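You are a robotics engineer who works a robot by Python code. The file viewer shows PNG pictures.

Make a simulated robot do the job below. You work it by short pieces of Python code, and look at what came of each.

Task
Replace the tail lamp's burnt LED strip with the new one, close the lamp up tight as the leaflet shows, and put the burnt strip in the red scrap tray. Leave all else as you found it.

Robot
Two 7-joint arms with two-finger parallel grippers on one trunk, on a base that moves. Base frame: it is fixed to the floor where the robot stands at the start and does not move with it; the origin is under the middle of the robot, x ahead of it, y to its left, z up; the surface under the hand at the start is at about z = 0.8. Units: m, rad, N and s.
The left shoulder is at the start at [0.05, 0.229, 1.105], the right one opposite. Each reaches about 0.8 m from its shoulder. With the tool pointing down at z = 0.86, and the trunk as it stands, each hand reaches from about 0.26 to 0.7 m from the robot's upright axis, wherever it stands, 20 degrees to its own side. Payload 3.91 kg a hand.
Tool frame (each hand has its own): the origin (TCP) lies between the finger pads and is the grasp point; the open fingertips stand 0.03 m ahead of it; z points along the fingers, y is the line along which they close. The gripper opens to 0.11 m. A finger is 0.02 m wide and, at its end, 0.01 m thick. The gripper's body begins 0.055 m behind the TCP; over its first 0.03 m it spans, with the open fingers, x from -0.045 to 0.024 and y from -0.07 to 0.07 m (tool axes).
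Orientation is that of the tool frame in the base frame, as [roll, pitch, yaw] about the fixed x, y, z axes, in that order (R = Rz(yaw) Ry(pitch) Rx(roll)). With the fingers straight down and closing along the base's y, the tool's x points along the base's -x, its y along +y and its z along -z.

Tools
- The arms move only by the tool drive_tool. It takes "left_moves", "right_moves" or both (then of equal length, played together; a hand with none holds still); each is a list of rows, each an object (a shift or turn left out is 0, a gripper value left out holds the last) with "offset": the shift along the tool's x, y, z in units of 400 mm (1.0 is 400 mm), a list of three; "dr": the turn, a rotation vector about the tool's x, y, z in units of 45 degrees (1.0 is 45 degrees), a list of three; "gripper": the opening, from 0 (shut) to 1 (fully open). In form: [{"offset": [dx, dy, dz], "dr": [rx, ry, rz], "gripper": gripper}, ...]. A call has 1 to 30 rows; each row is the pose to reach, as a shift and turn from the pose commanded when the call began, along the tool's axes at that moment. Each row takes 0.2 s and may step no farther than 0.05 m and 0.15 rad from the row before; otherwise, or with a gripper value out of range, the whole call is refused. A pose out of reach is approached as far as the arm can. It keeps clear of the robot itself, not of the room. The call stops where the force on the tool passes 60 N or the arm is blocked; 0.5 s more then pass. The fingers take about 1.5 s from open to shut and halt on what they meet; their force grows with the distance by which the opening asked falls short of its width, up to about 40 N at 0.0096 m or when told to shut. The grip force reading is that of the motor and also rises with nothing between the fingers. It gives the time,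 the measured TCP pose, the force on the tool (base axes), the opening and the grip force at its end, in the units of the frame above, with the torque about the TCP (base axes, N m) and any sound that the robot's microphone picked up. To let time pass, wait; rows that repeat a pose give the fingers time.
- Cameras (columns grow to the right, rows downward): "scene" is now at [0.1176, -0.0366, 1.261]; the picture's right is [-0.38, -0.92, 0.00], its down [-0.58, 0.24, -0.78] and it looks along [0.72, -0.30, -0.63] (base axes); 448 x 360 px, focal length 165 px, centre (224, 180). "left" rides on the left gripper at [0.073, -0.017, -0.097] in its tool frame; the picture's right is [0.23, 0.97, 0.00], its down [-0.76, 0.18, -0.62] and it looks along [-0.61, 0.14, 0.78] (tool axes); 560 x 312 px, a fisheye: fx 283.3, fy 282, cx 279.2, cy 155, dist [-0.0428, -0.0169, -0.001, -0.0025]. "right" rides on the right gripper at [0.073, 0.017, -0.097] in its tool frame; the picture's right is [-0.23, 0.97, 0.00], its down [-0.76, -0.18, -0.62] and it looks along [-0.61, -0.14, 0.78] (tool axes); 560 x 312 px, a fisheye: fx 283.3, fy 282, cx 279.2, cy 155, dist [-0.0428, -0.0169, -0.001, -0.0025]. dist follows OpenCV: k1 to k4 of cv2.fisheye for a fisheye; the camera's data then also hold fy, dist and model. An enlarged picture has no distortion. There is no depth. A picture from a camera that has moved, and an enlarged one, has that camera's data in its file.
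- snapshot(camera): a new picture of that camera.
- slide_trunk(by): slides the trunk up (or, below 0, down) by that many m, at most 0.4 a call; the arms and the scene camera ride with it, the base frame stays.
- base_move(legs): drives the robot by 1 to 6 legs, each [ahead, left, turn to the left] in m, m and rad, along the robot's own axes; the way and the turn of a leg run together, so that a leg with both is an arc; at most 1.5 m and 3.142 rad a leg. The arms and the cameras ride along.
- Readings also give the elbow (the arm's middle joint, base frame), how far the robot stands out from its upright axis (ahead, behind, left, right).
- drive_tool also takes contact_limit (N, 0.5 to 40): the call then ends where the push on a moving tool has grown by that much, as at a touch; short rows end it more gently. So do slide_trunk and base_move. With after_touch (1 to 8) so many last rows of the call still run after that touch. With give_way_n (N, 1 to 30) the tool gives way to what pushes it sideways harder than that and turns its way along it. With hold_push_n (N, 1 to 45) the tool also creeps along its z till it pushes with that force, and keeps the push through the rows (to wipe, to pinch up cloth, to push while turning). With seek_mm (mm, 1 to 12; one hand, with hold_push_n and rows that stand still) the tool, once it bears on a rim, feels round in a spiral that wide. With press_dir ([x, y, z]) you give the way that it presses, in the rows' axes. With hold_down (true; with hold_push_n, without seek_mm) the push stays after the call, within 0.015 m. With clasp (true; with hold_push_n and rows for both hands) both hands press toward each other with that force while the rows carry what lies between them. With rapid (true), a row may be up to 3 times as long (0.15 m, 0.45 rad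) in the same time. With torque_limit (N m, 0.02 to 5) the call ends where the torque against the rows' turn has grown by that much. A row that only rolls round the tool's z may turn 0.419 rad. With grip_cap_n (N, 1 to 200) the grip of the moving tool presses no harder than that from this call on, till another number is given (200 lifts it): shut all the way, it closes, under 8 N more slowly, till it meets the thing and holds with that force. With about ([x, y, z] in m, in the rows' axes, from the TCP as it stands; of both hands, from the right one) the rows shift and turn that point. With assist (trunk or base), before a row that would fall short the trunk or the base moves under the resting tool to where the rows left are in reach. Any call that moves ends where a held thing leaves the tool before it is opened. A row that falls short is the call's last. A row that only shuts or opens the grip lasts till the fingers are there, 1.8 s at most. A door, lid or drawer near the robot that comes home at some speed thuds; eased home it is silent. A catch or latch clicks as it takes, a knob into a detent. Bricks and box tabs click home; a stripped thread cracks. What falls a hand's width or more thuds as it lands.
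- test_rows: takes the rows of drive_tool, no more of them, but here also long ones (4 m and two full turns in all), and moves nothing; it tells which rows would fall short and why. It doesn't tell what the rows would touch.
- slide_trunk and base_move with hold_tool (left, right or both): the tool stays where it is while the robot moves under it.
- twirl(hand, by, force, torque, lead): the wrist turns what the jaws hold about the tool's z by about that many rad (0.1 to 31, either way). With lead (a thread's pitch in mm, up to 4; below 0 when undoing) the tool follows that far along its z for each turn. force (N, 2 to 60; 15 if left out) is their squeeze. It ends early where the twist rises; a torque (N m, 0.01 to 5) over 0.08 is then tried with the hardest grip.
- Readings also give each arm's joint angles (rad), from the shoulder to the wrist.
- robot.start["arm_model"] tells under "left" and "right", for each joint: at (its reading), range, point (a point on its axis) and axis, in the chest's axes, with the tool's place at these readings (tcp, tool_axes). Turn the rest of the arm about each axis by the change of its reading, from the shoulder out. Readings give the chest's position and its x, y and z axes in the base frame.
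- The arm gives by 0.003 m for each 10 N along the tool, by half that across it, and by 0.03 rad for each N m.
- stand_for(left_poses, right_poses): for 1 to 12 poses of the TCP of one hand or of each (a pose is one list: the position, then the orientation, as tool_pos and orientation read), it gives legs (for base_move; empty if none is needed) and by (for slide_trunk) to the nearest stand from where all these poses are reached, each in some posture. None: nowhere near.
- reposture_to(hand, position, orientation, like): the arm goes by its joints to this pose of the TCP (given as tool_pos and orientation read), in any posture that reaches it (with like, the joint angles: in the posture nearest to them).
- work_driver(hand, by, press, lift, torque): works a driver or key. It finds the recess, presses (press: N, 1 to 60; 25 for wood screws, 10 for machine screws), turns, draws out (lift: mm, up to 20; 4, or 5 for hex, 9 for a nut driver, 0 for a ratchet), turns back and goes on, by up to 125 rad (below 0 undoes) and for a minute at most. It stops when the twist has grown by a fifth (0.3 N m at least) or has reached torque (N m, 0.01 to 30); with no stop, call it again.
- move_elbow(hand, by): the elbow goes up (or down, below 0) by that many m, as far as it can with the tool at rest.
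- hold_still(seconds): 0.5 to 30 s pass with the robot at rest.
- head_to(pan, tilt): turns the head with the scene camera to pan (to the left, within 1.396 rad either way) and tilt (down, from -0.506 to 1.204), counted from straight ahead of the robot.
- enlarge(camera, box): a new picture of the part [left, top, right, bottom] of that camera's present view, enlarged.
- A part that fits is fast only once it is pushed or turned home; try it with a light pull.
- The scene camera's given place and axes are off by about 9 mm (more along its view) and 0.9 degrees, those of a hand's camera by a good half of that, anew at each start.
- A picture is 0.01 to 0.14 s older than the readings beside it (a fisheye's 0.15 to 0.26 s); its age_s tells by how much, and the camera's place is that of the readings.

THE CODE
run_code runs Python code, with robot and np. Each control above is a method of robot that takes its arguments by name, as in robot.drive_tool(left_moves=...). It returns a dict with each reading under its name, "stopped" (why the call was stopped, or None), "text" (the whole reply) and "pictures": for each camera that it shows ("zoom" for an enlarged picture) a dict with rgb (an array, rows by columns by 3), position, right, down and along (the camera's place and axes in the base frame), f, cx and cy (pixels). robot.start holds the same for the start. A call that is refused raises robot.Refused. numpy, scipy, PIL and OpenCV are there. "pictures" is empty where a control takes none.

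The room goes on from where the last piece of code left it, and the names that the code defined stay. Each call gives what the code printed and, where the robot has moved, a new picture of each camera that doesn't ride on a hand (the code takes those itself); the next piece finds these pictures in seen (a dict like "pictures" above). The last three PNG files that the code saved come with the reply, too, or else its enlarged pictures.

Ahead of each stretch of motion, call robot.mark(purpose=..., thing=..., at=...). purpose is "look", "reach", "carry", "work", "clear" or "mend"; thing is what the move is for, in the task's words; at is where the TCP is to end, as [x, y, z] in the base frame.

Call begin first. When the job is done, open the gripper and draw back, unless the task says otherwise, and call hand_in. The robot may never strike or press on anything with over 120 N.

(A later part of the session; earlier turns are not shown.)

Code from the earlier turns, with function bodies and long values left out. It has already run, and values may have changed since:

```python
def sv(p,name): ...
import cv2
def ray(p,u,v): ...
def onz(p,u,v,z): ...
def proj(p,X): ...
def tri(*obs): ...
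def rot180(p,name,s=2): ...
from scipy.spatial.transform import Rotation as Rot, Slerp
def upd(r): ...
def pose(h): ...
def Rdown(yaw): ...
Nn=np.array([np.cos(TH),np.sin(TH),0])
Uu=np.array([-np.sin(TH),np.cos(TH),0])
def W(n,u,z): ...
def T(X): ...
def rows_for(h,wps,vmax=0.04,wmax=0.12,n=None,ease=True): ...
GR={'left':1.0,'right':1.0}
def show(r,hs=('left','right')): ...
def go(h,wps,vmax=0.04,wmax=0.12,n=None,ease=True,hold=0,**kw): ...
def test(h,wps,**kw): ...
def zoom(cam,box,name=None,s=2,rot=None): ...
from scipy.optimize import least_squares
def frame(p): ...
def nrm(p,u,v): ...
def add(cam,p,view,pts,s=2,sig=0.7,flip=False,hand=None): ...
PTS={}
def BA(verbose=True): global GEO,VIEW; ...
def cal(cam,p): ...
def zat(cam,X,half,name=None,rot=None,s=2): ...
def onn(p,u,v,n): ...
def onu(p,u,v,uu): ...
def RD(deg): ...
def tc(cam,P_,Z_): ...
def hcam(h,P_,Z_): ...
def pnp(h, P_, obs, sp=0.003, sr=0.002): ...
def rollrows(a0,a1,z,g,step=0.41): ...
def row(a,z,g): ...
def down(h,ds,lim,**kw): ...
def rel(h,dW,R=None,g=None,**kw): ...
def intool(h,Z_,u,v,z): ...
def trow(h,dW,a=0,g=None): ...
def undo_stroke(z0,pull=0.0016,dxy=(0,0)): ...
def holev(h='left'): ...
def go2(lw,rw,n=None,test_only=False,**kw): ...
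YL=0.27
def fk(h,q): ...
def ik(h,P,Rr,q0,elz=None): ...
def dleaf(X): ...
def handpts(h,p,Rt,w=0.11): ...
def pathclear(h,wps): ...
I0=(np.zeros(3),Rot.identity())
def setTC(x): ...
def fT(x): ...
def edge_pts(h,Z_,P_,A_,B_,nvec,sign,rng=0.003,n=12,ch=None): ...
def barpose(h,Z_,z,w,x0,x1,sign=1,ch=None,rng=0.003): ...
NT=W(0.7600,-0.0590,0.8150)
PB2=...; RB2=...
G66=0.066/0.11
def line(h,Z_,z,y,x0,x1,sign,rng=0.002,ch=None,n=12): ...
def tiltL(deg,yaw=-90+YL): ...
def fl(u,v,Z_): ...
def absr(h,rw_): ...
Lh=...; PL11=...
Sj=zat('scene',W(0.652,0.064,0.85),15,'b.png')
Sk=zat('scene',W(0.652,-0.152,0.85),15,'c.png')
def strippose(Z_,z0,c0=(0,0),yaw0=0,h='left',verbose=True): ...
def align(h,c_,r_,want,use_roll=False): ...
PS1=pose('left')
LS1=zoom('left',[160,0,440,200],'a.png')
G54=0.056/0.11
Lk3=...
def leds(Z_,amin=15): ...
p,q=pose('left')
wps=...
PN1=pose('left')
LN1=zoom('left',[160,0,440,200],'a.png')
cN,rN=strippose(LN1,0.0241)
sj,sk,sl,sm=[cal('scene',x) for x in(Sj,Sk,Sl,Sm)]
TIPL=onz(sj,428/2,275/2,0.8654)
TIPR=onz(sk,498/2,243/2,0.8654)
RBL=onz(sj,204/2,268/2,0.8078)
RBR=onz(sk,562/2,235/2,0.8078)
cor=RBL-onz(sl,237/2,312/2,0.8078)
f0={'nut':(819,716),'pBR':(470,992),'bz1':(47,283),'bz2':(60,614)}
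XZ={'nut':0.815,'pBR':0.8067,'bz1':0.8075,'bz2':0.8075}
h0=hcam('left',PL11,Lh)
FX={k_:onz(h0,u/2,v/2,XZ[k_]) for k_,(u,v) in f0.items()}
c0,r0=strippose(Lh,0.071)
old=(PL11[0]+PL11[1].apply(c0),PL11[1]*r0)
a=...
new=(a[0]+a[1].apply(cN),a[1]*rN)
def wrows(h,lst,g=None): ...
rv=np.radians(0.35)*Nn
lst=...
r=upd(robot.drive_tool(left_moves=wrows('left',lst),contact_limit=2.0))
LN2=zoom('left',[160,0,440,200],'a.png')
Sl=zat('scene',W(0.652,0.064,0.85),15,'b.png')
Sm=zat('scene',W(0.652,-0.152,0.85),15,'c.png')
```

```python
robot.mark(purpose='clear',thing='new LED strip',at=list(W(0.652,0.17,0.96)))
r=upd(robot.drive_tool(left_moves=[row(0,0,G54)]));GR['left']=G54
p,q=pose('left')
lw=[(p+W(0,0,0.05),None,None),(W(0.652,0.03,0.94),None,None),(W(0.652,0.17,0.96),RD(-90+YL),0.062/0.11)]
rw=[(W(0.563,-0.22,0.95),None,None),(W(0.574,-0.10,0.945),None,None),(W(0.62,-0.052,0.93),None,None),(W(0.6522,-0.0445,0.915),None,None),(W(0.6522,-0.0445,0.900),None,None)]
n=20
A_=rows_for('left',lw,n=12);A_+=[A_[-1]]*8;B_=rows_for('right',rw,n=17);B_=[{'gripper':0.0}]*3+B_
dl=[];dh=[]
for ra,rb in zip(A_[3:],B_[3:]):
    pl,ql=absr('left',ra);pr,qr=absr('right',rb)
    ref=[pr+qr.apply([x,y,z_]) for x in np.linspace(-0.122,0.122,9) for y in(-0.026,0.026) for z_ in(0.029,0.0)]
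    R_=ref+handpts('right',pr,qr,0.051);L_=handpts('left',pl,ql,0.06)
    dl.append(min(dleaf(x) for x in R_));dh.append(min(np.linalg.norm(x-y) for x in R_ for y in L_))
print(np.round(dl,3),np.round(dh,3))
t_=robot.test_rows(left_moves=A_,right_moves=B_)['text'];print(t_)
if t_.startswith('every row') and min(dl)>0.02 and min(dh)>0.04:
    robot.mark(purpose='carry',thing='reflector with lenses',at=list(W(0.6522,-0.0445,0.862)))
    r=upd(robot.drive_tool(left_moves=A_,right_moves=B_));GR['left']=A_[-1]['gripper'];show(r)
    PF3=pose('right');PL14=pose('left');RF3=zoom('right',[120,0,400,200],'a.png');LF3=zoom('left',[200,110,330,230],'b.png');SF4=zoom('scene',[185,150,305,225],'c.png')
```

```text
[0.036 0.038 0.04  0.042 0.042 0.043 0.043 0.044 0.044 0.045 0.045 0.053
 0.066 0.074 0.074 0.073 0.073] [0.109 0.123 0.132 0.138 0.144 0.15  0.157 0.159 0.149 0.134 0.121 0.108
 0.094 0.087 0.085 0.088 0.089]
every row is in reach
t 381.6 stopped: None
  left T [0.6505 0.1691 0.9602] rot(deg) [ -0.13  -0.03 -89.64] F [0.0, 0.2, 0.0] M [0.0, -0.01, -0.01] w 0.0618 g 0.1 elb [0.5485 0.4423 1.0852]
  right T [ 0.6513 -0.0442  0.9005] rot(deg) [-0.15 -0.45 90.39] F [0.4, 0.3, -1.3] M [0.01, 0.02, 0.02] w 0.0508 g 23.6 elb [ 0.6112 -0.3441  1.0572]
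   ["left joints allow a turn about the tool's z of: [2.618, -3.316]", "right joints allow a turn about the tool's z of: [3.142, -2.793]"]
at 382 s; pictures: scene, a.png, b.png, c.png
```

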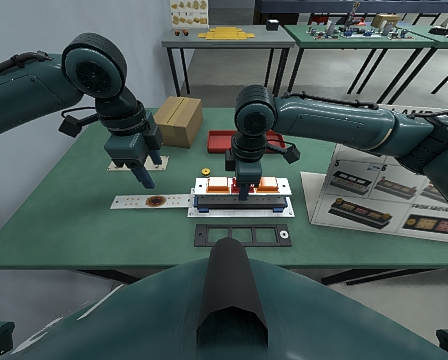

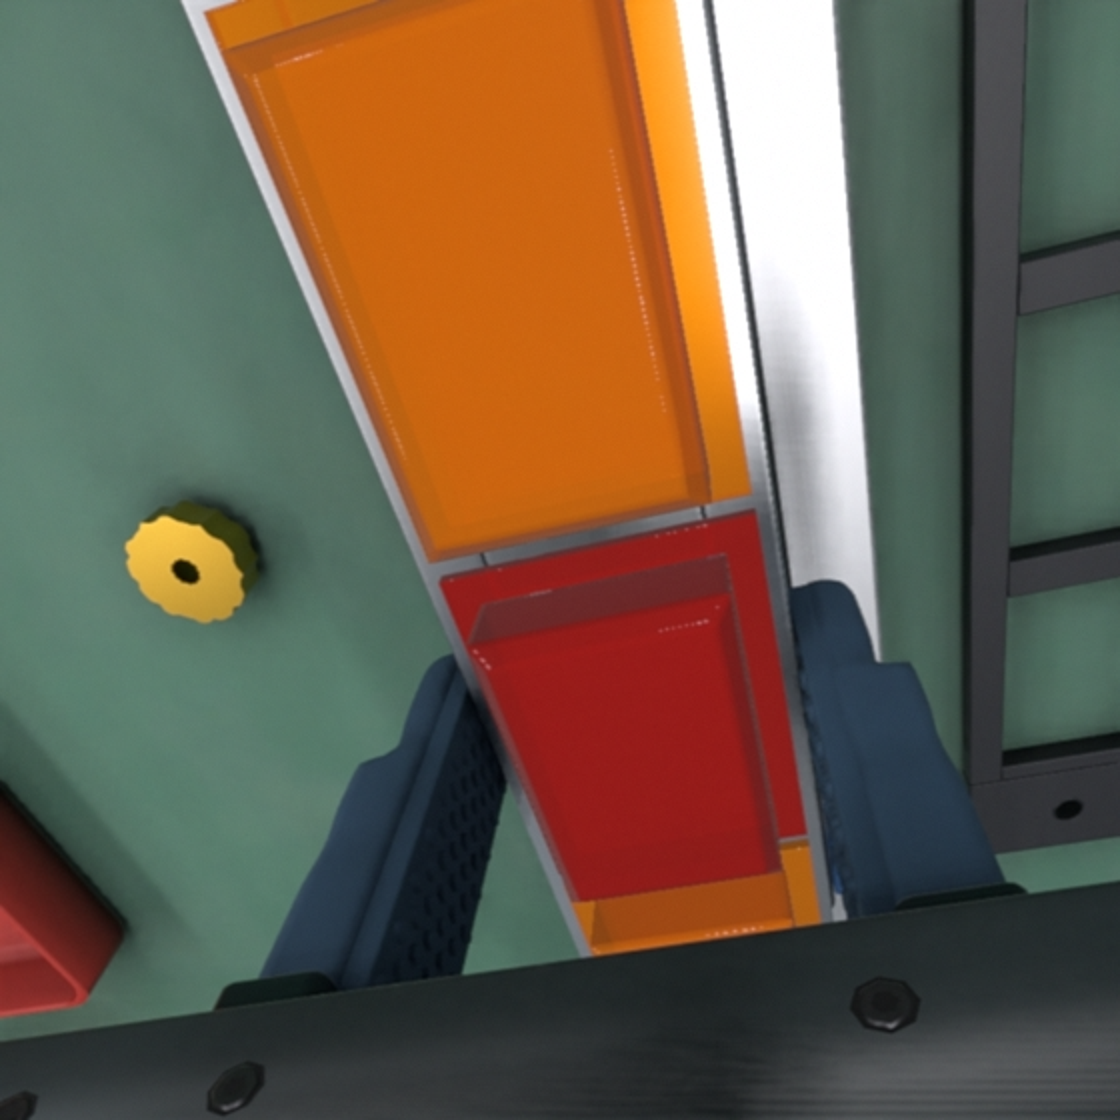

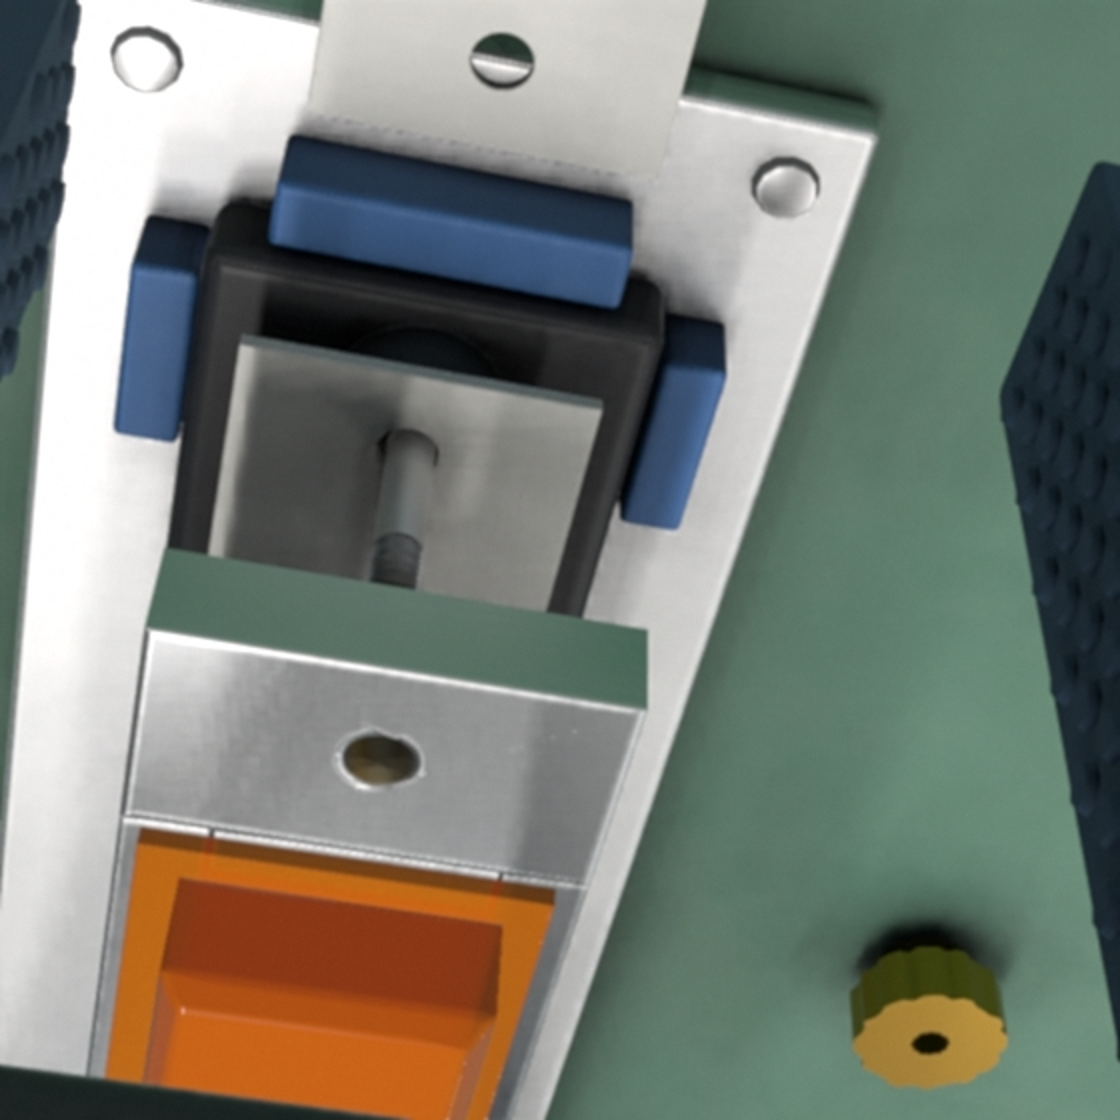

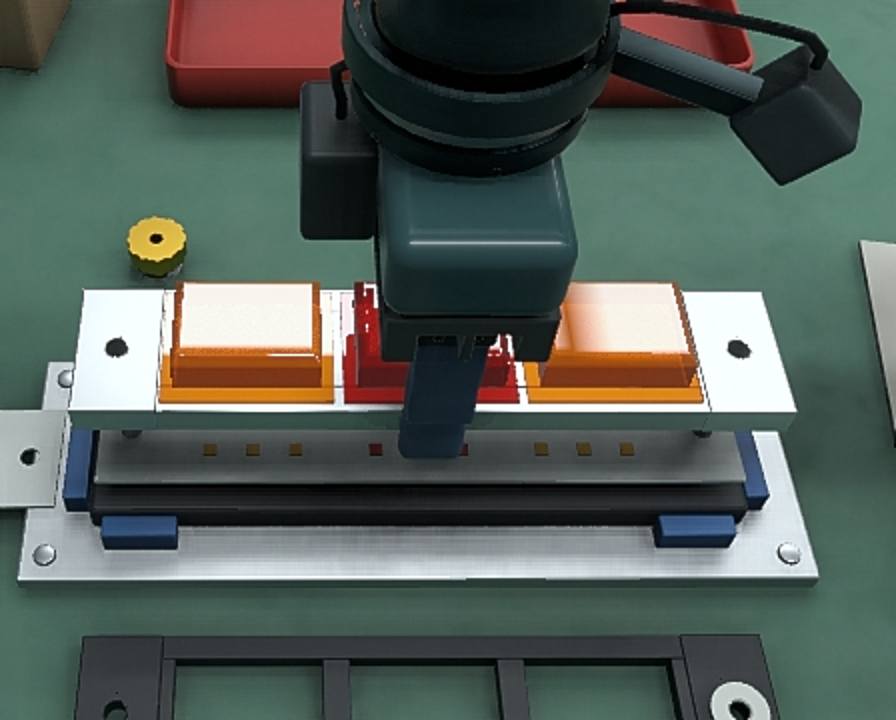

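```python
s4=cal('scene',SF4)
corL=PTS['rFL']-onz(s4,44/2,554/2,0.8078);corR=PTS['rFR']-onz(s4,789/2,552/2,0.8078);print(T(corL),T(corR))
for z_ in(0.881,0.883,0.885):
    hl=onz(s4,116.5/2,347/2,z_)+corL*0.83;hr=onz(s4,738.5/2,348.5/2,z_)+corR*0.83;print(z_,T(hl-TIPL),T(hr-TIPR),np.linalg.norm(hl-hr))
a=pnp('left',PL14,[(LF3,PTS['rFL'],146,59),(LF3,PTS['rBL'],786,187),(LF3,NT,930,1042)],sp=0.001);PL14c=a
hh=hcam('left',a,LF3)
X,e=tri((hh,380/2,759/2),(s4,116.5/2,347/2));print(T(X),e,T(X-TIPL),'stud base',T(onz(hh,408/2,452/2,0.8334)))
```

```text
[-0.0001 -0.0003 -0.    ] [-0.0003 -0.0001 -0.    ]
0.881 [0.0036 0.0009 0.0156] [ 0.0026 -0.001   0.0156] 0.2180502448645684
0.883 [0.0022 0.0005 0.0176] [ 0.0011 -0.0001  0.0176] 0.216805026222431
0.885 [0.0007 0.0002 0.0196] [-0.0003  0.0008  0.0196] 0.21555980758345478
pnp d(T) [ 0.0021 -0.0008  0.0002] rot [-0.001  -0.0013  0.0006] res [ 0.7 -0.  -0.3  0.4  0.1  0. ]
[0.6528 0.0637 0.8846] [array([-0.2, -0.2]), array([ 0. , -0.1])] [0.0011 0.0005 0.0192] stud base [0.6514 0.0634 0.8334]
at 382 s; pictures: none, as the robot has not moved
```

```python
rv=np.radians(0.2)*np.array([0,0,1.])
lst=[(W(-0.0007,-0.0004,-d),rv) for d in(0.002,0.005,0.007,0.009,0.012,0.016,0.021,0.026,0.031,0.035,0.037,0.038,0.039,0.040,0.041,0.042,0.043)]
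r=upd(robot.drive_tool(right_moves=wrows('right',lst),contact_limit=3.0));show(r,('right',))
PF4=pose('right');RF4=zoom('right',[120,0,400,200],'a.png');LF4=zoom('left',[200,110,330,230],'b.png');SF5=zoom('scene',[185,150,305,225],'c.png')
```

```text
t 385.6 stopped: stopped in row 17 (right hand): the force on the tool changed by as much as was asked; the commanded pose now lies on the row's line, as far along as the tool got
  right T [ 0.6503 -0.0453  0.8611] rot(deg) [-0.25 -0.15 90.45] F [0.3, 0.5, 0.4] M [-0.1, 0.01, 0.06] w 0.0508 g 23.8 elb [ 0.6048 -0.3436  1.0356]
   ["right joints allow a turn about the tool's z of: [3.142, -2.793]", "stopped in row 17 (right hand): the force on the tool changed by as much as was asked; the commanded pose now lies on the row's line, as far along as the tool got"]
at 386 s; pictures: scene, a.png, b.png, c.png
```

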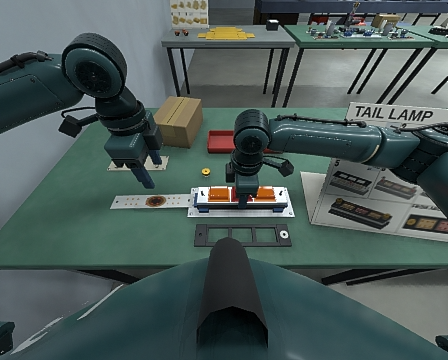

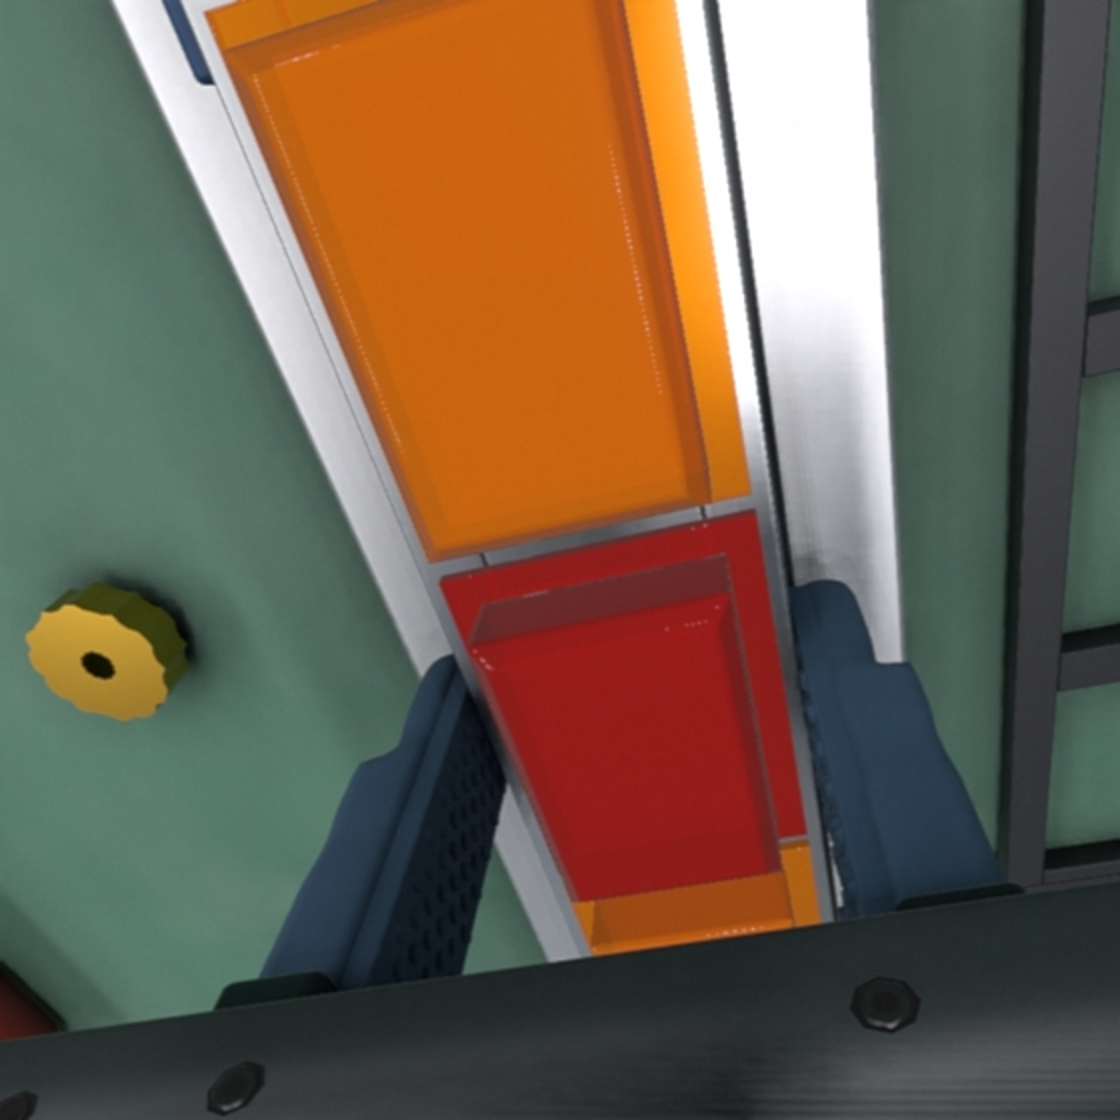

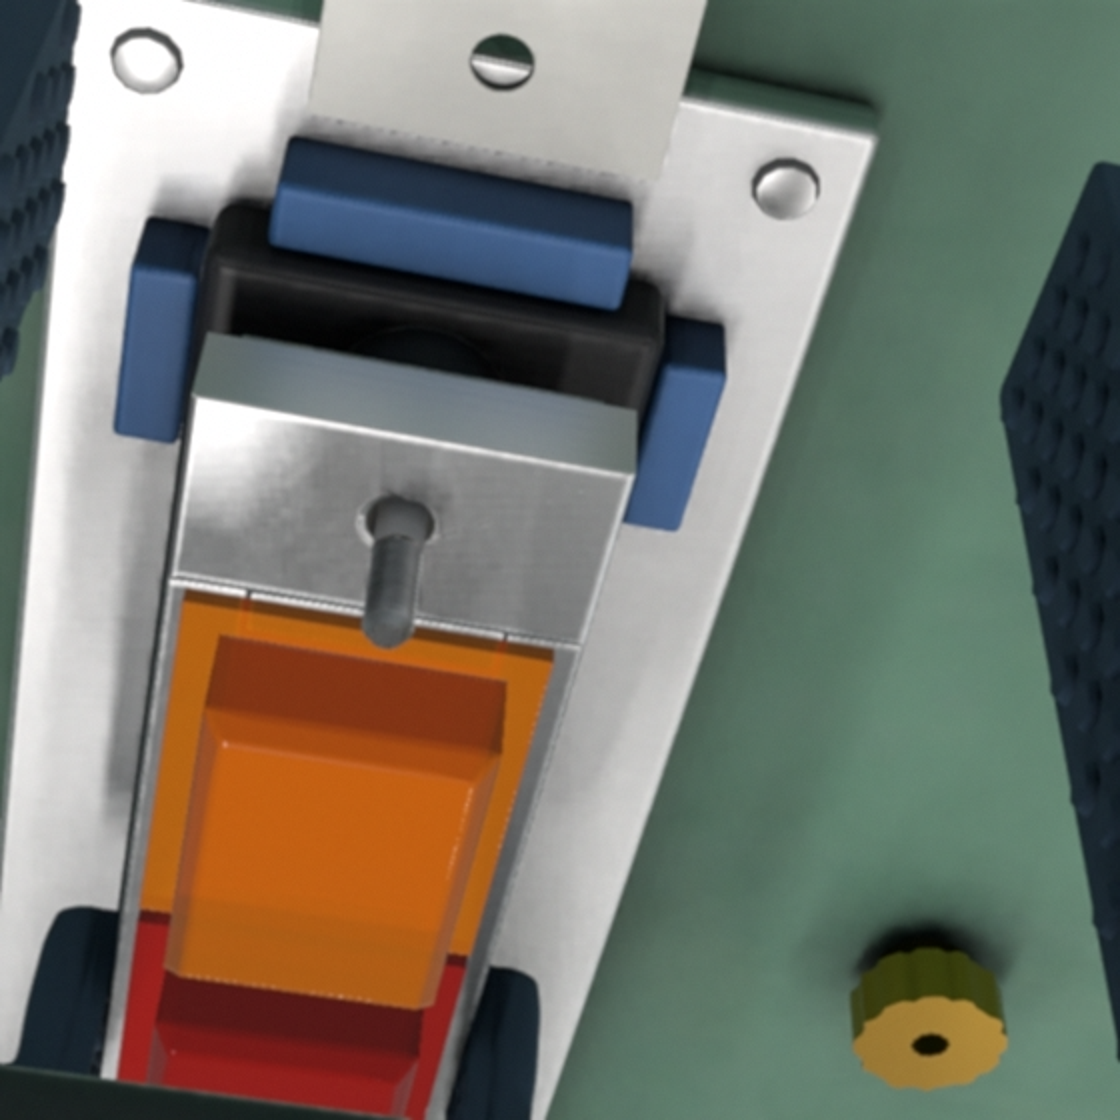

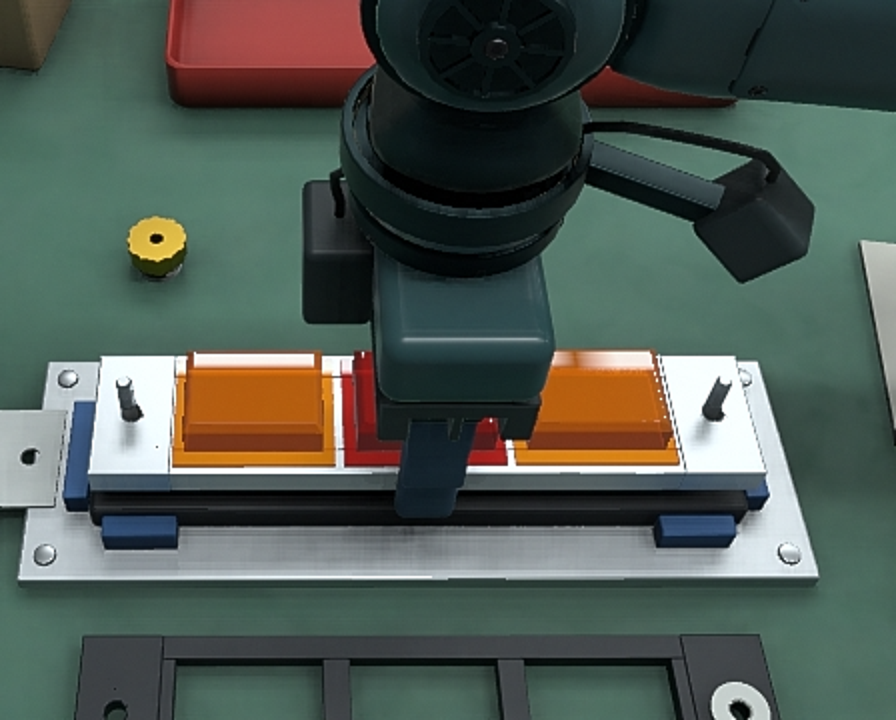

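```python
robot.mark(purpose='reach',thing='bezel',at=list(W(0.5517,-0.0447,0.8307)))
r=upd(robot.drive_tool(right_moves=[row(0,0,G66)]));GR['right']=G66
p,q=pose('right')
r=go('right',[(W(0.6505,-0.0450,0.902),None,None),(W(0.575,-0.0447,0.902),PB2[1],None),(W(0.5517,-0.0447,0.875),None,None),(W(0.5517,-0.0447,0.846),None,None)],vmax=0.03)
PB3=pose('right');RB3=zoom('right',[120,0,400,200],'a.png');barpose('right',RB3,PB3[0][2]-0.8075,0.0557,0.02,0.085,ch=(-0.5,1.5,-0.5))
```

```text
t 388.2 stopped: None
  right T [ 0.5531 -0.0464  0.8434] rot(deg) [-0.06  0.04 90.5 ] F [0.1, 0.3, 0.2] M [0.0, 0.04, -0.02] w 0.066 g 0.0 elb [ 0.5985 -0.3417  1.0175]
   ["right joints allow a turn about the tool's z of: [2.967, -3.316]"]
width 0.05453 dw/dx 0.0021 yc 0.00027 yaw(deg) 0.057 rms 2e-05 4e-05
at 388 s; pictures: scene, a.png
```

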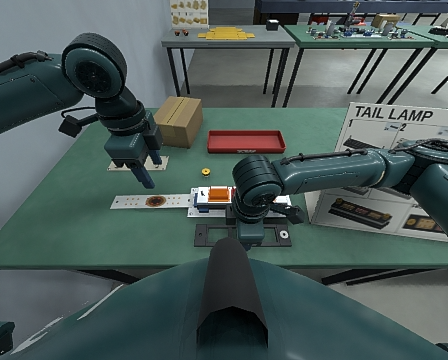

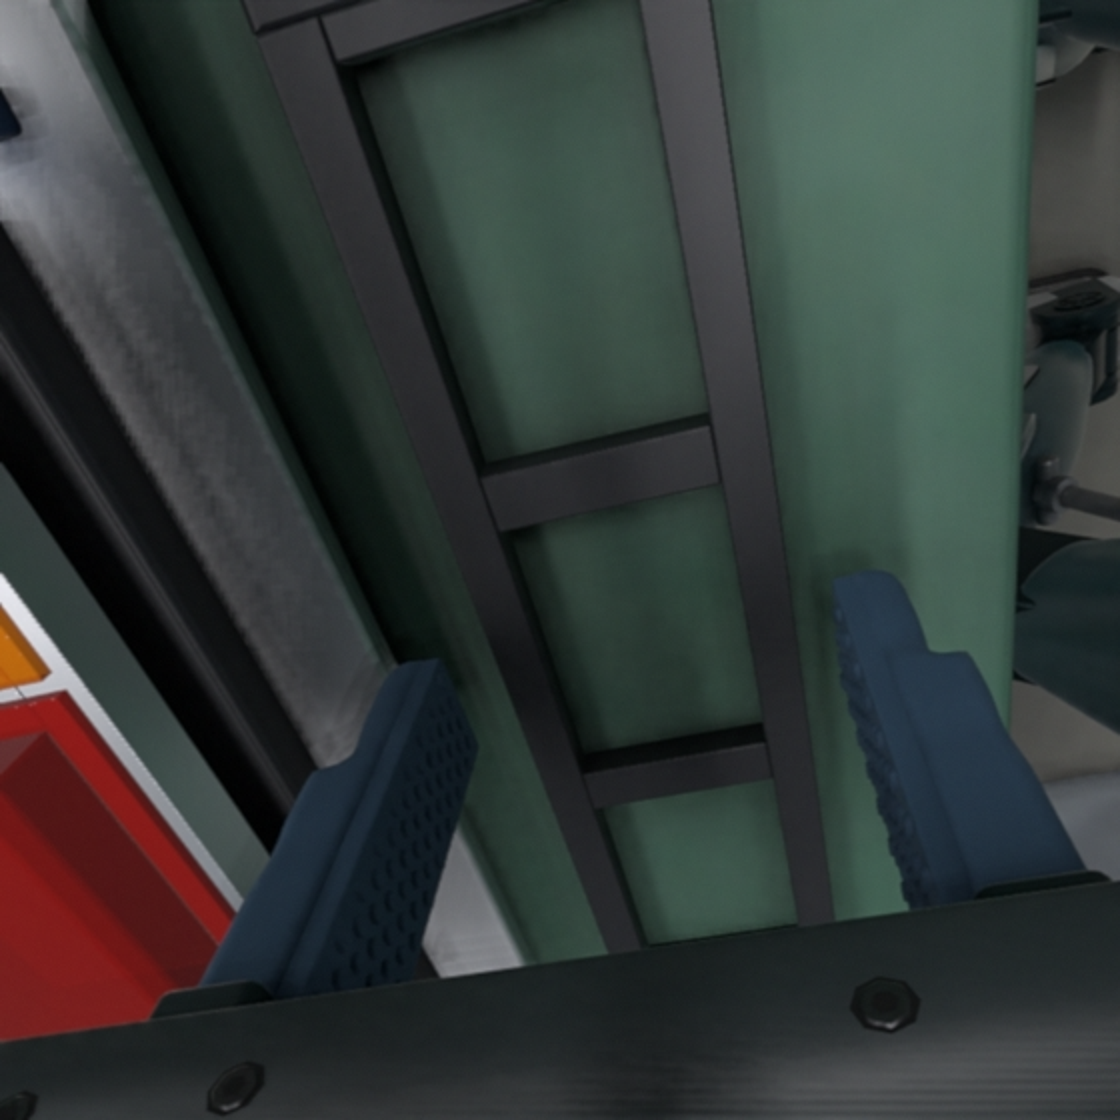

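```python
BZ=[intool('right',RB2,u,v,0.0234) for u,v in((459,508),(716,450),(481,567),(725,513),(577,823),(776,790),(188,10))]
def bezpose(Z_,uv,z0=0):
    c=hcam('right',I0,Z_);B=np.array(BZ)-[0,0,0.0234]
    def f(x):
        X=Rot.from_rotvec(x[3:]).apply(B)+x[:3];return np.r_[np.concatenate([proj(c,X_)-np.array(d_)/2 for X_,d_ in zip(X,uv)])/0.7,x[3:5]/0.005]
    s=least_squares(f,[0,0,0.03,0,0,0],x_scale=1e-3);print('bezel',s.x[:3],np.degrees(s.x[3:]).round(2),np.round(s.fun,1));return s.x[:3],Rot.from_rotvec(s.x[3:])
c_,r_=bezpose(RB3,((481,479),(710,425),(500,532),(719,482),(583,773),(766,741),(257,33)))
p,q=pose('right');d=q.apply(c_-[0,0,0.0234]);print(T(d))
lst=[(d*s_,np.zeros(3)) for s_ in(0.3,0.6,0.85,1.0)]
r=upd(robot.drive_tool(right_moves=wrows('right',lst),contact_limit=3.0));show(r,('right',))
r=upd(robot.drive_tool(right_moves=[{'gripper':0.0}],grip_cap_n=22));GR['right']=0;show(r,('right',))
RB4=zoom('right',[120,0,400,200],'a.png');barpose('right',RB4,0.0234,0.0557,0.02,0.08,ch=(-0.5,1.5,-0.5));barpose('right',RB2,0.0234,0.0557,0.02,0.08,ch=(-0.5,1.5,-0.5));
```

```text
bezel [-0.0014 -0.0005  0.0412] [0.12 0.02 0.4 ] [ 0.  -1.7  1.2  0.1 -0.3 -0.7  0.4  0.4 -0.1 -0.  -0.4  0.7 -0.7  1.
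  0.4  0.1]
[ 0.0005  0.0014 -0.0178]
t 389.8 stopped: stopped in row 4 (right hand): the force on the tool changed by as much as was asked; the commanded pose now lies on the row's line, as far along as the tool got
  right T [ 0.5536 -0.0439  0.8299] rot(deg) [-0.17 -0.03 90.5 ] F [-0.4, 0.5, -0.2] M [-0.02, -0.04, -0.01] w 0.066 g 0.0 elb [ 0.5977 -0.3381  1.005 ]
   ["right joints allow a turn about the tool's z of: [2.967, -3.316]", "stopped in row 4 (right hand): the force on the tool changed by as much as was asked; the commanded pose now lies on the row's line, as far along as the tool got"]
t 390.9 stopped: None
  right T [ 0.5535 -0.044   0.83  ] rot(deg) [-0.17 -0.03 90.5 ] F [0.4, -0.3, 0.5] M [0.04, 0.03, 0.0] w 0.0549 g 19.4 elb [ 0.5977 -0.3381  1.005 ]
   ["right joints allow a turn about the tool's z of: [2.967, -3.316]"]
width 0.05657 dw/dx -0.0 yc -0.00013 yaw(deg) 0.048 rms 2e-05 3e-05
width 0.05661 dw/dx 0.003 yc -0.00014 yaw(deg) -0.037 rms 2e-05 6e-05
at 391 s; pictures: scene, a.png
```

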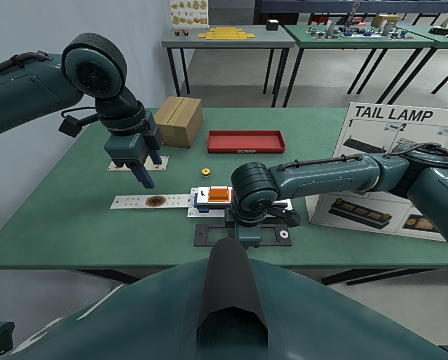

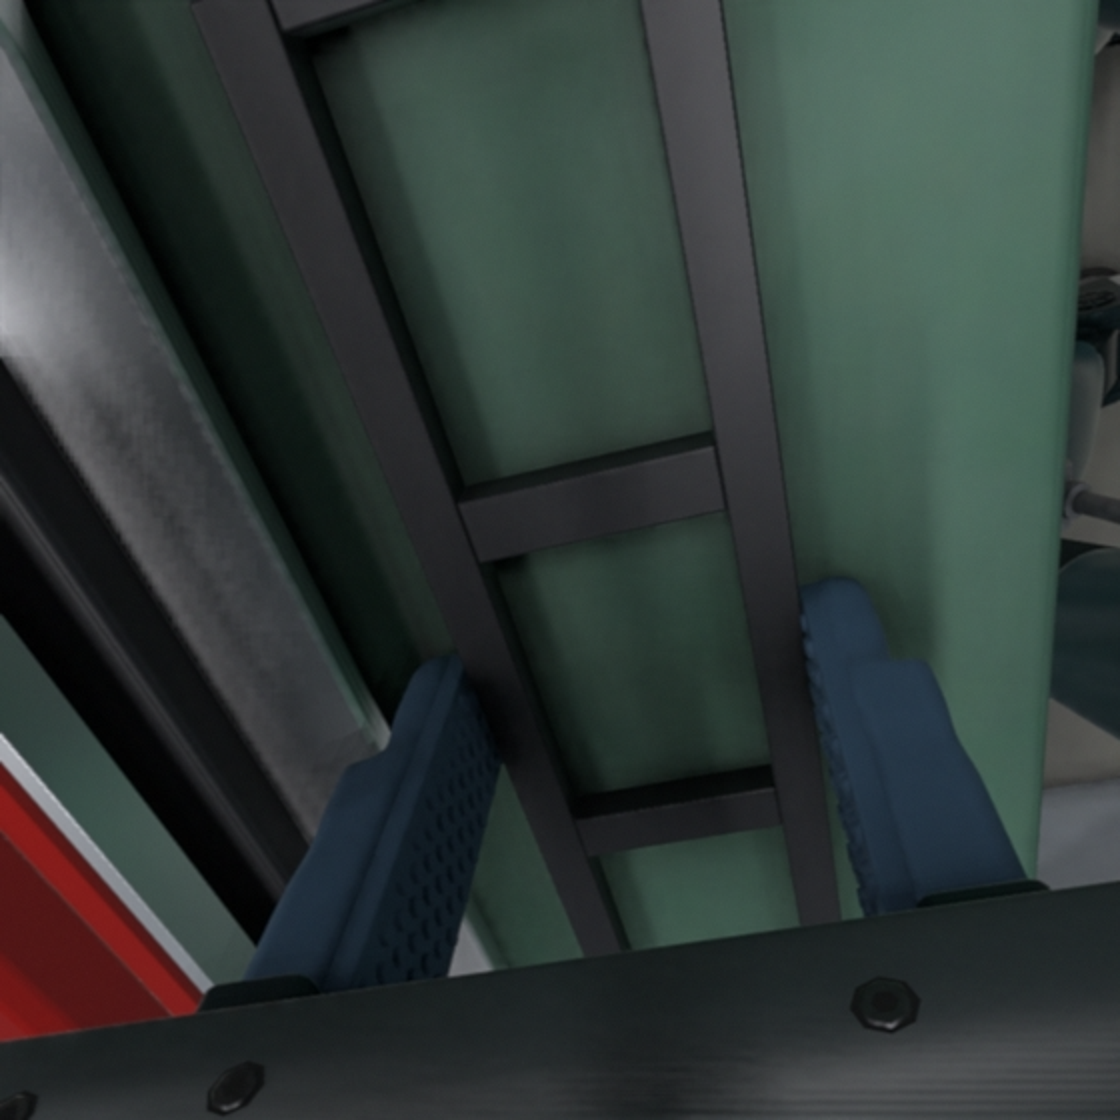

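```python
robot.mark(purpose='carry',thing='bezel',at=list(W(0.652,-0.0447,0.8778)))
p,q=pose('right')
r=go('right',[(p+W(0,0,0.04),None,None),(p+W(0.015,0,0.075),None,None),(W(0.625,-0.0447,0.908),None,None),(W(0.652,-0.0447,0.906),None,None),(W(0.652,-0.0447,0.900),None,None)],vmax=0.018)
PB5=pose('right');LB5=zoom('left',[200,110,330,230],'b.png');SB5=zoom('scene',[185,150,305,225],'c.png');SB5r=zat('scene',W(0.652,-0.152,0.87),15,'a.png')
```

```text
t 393.5 stopped: None
  right T [ 0.6512 -0.0433  0.8998] rot(deg) [-0.14 -0.08 90.5 ] F [0.1, -0.4, -0.6] M [-0.02, 0.04, 0.0] w 0.0549 g 19.8 elb [ 0.6095 -0.339   1.0523]
   ["right joints allow a turn about the tool's z of: [3.142, -2.793]"]
at 393 s; pictures: scene, b.png, c.png, a.png
```

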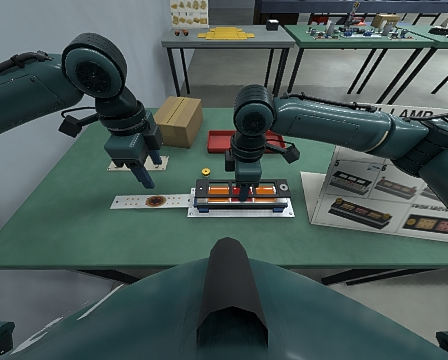

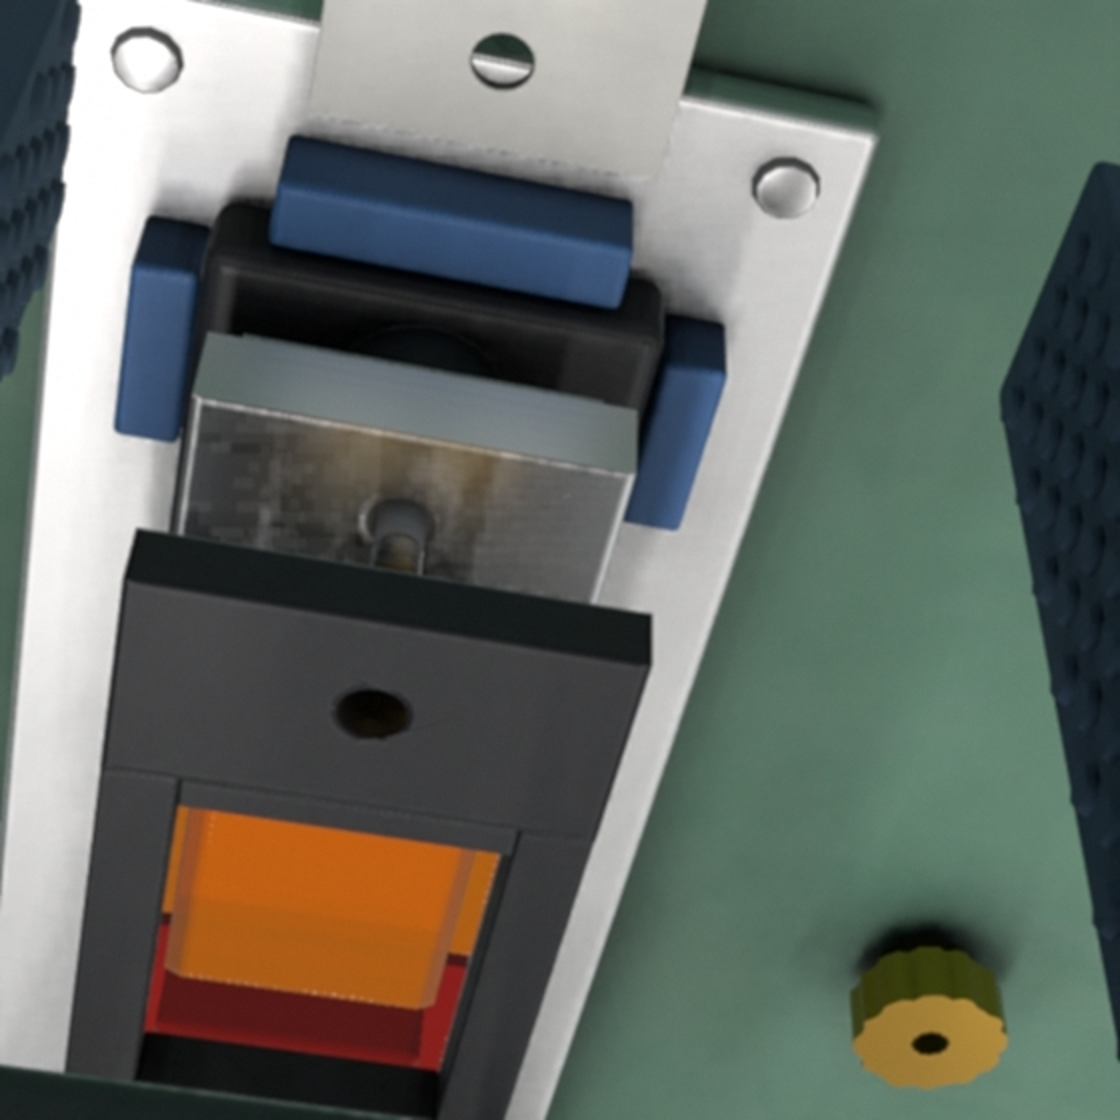

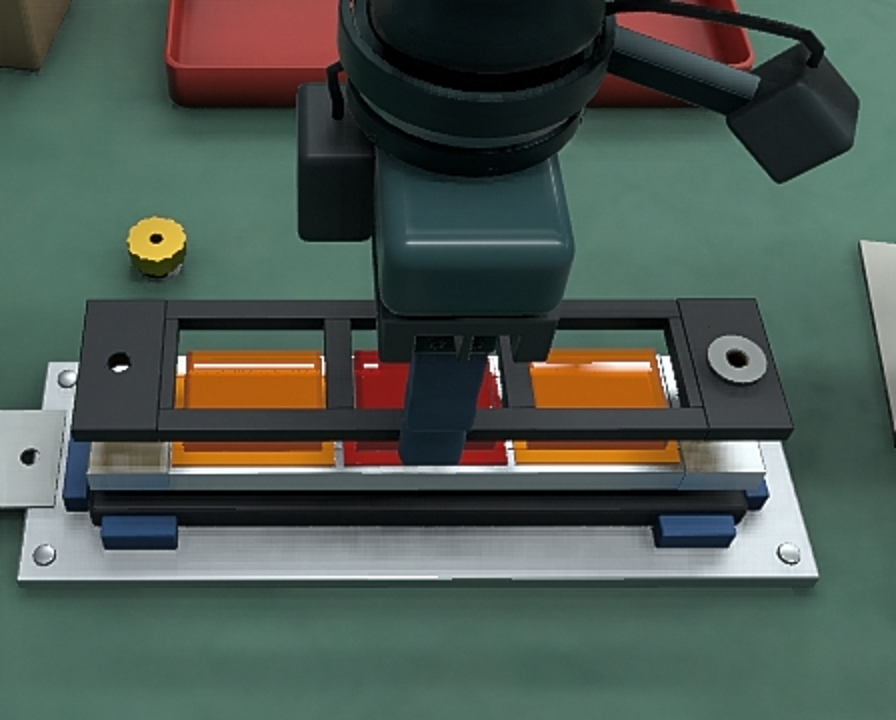

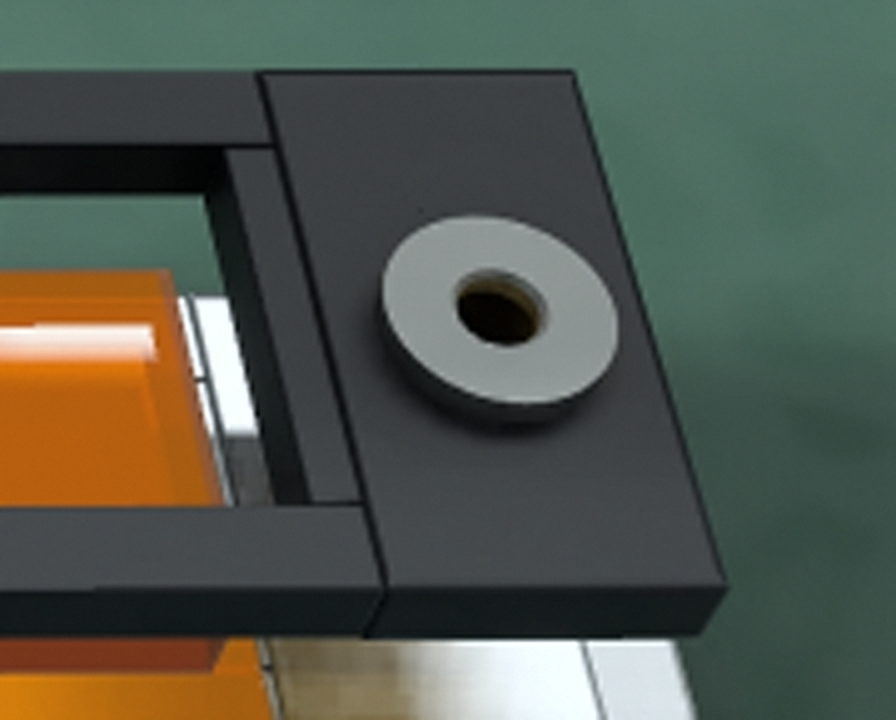

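```python
s5=cal('scene',SB5);s5r=cal('scene',SB5r);hh=hcam('left',PL14c,LB5)
X,e=tri((hh,373/2,713/2),(s5,119/2,361/2));print('left hole',T(X-TIPL),e)
zl=X[2]
for dz in(-0.001,0,0.001):
    z_=zl+dz;c1=onz(s5r,727/2,587/2,z_);c2=onz(s5r,573/2,71/2,z_);hr=(c1+c2)/2+0.0139*Uu
    print(dz,'right hole',T(hr-TIPR),'len',np.linalg.norm(hr-X),'washer',T(onz(s5r,501/2,308/2,z_+0.0028)-TIPR))
print('left corners',T((onz(s5,70/2,430/2,zl)+onz(s5,87/2,300/2,zl))/2-0.0139*Uu-TIPL))
```

```text
left hole [-0.0002  0.0001  0.0125] [array([0., 0.]), array([-0.,  0.])]
-0.001 right hole [ 0.0004 -0.0003  0.0115] len 0.21663590228815116 washer [-0.0005 -0.0004  0.0143]
0 right hole [-0.0003  0.0002  0.0125] len 0.21615055308546616 washer [-0.0012  0.0001  0.0153]
0.001 right hole [-0.001   0.0007  0.0135] len 0.21567211905540393 washer [-0.0019  0.0005  0.0163]
left corners [-0.0009  0.0002  0.0125]
at 393 s; pictures: none, as the robot has not moved
```

```python
lst=[(W(0.0005,-0.0001,-d),np.zeros(3)) for d in(0.002,0.004,0.006,0.008,0.011,0.014,0.017,0.020,0.0215,0.0225,0.0235,0.0245,0.0255,0.0265)]
r=upd(robot.drive_tool(right_moves=wrows('right',lst),contact_limit=3.0));show(r,('right',))
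PB6=pose('right');LB6=zoom('left',[200,110,330,230],'b.png');SB6=zoom('scene',[185,150,305,225],'c.png');SB6r=zat('scene',W(0.652,-0.152,0.85),15,'a.png')
```

```text
t 396.4 stopped: stopped in row 12 (right hand): the force on the tool changed by as much as was asked; the commanded pose now lies on the row's line, as far along as the tool got
  right T [ 0.6518 -0.0448  0.8794] rot(deg) [-0.17 -0.03 90.5 ] F [0.2, 0.5, 0.5] M [0.02, 0.0, 0.03] w 0.0549 g 19.3 elb [ 0.6091 -0.3364  1.0388]
   ["right joints allow a turn about the tool's z of: [3.142, -2.793]", "stopped in row 12 (right hand): the force on the tool changed by as much as was asked; the commanded pose now lies on the row's line, as far along as the tool got"]
at 396 s; pictures: scene, b.png, c.png, a.png
```

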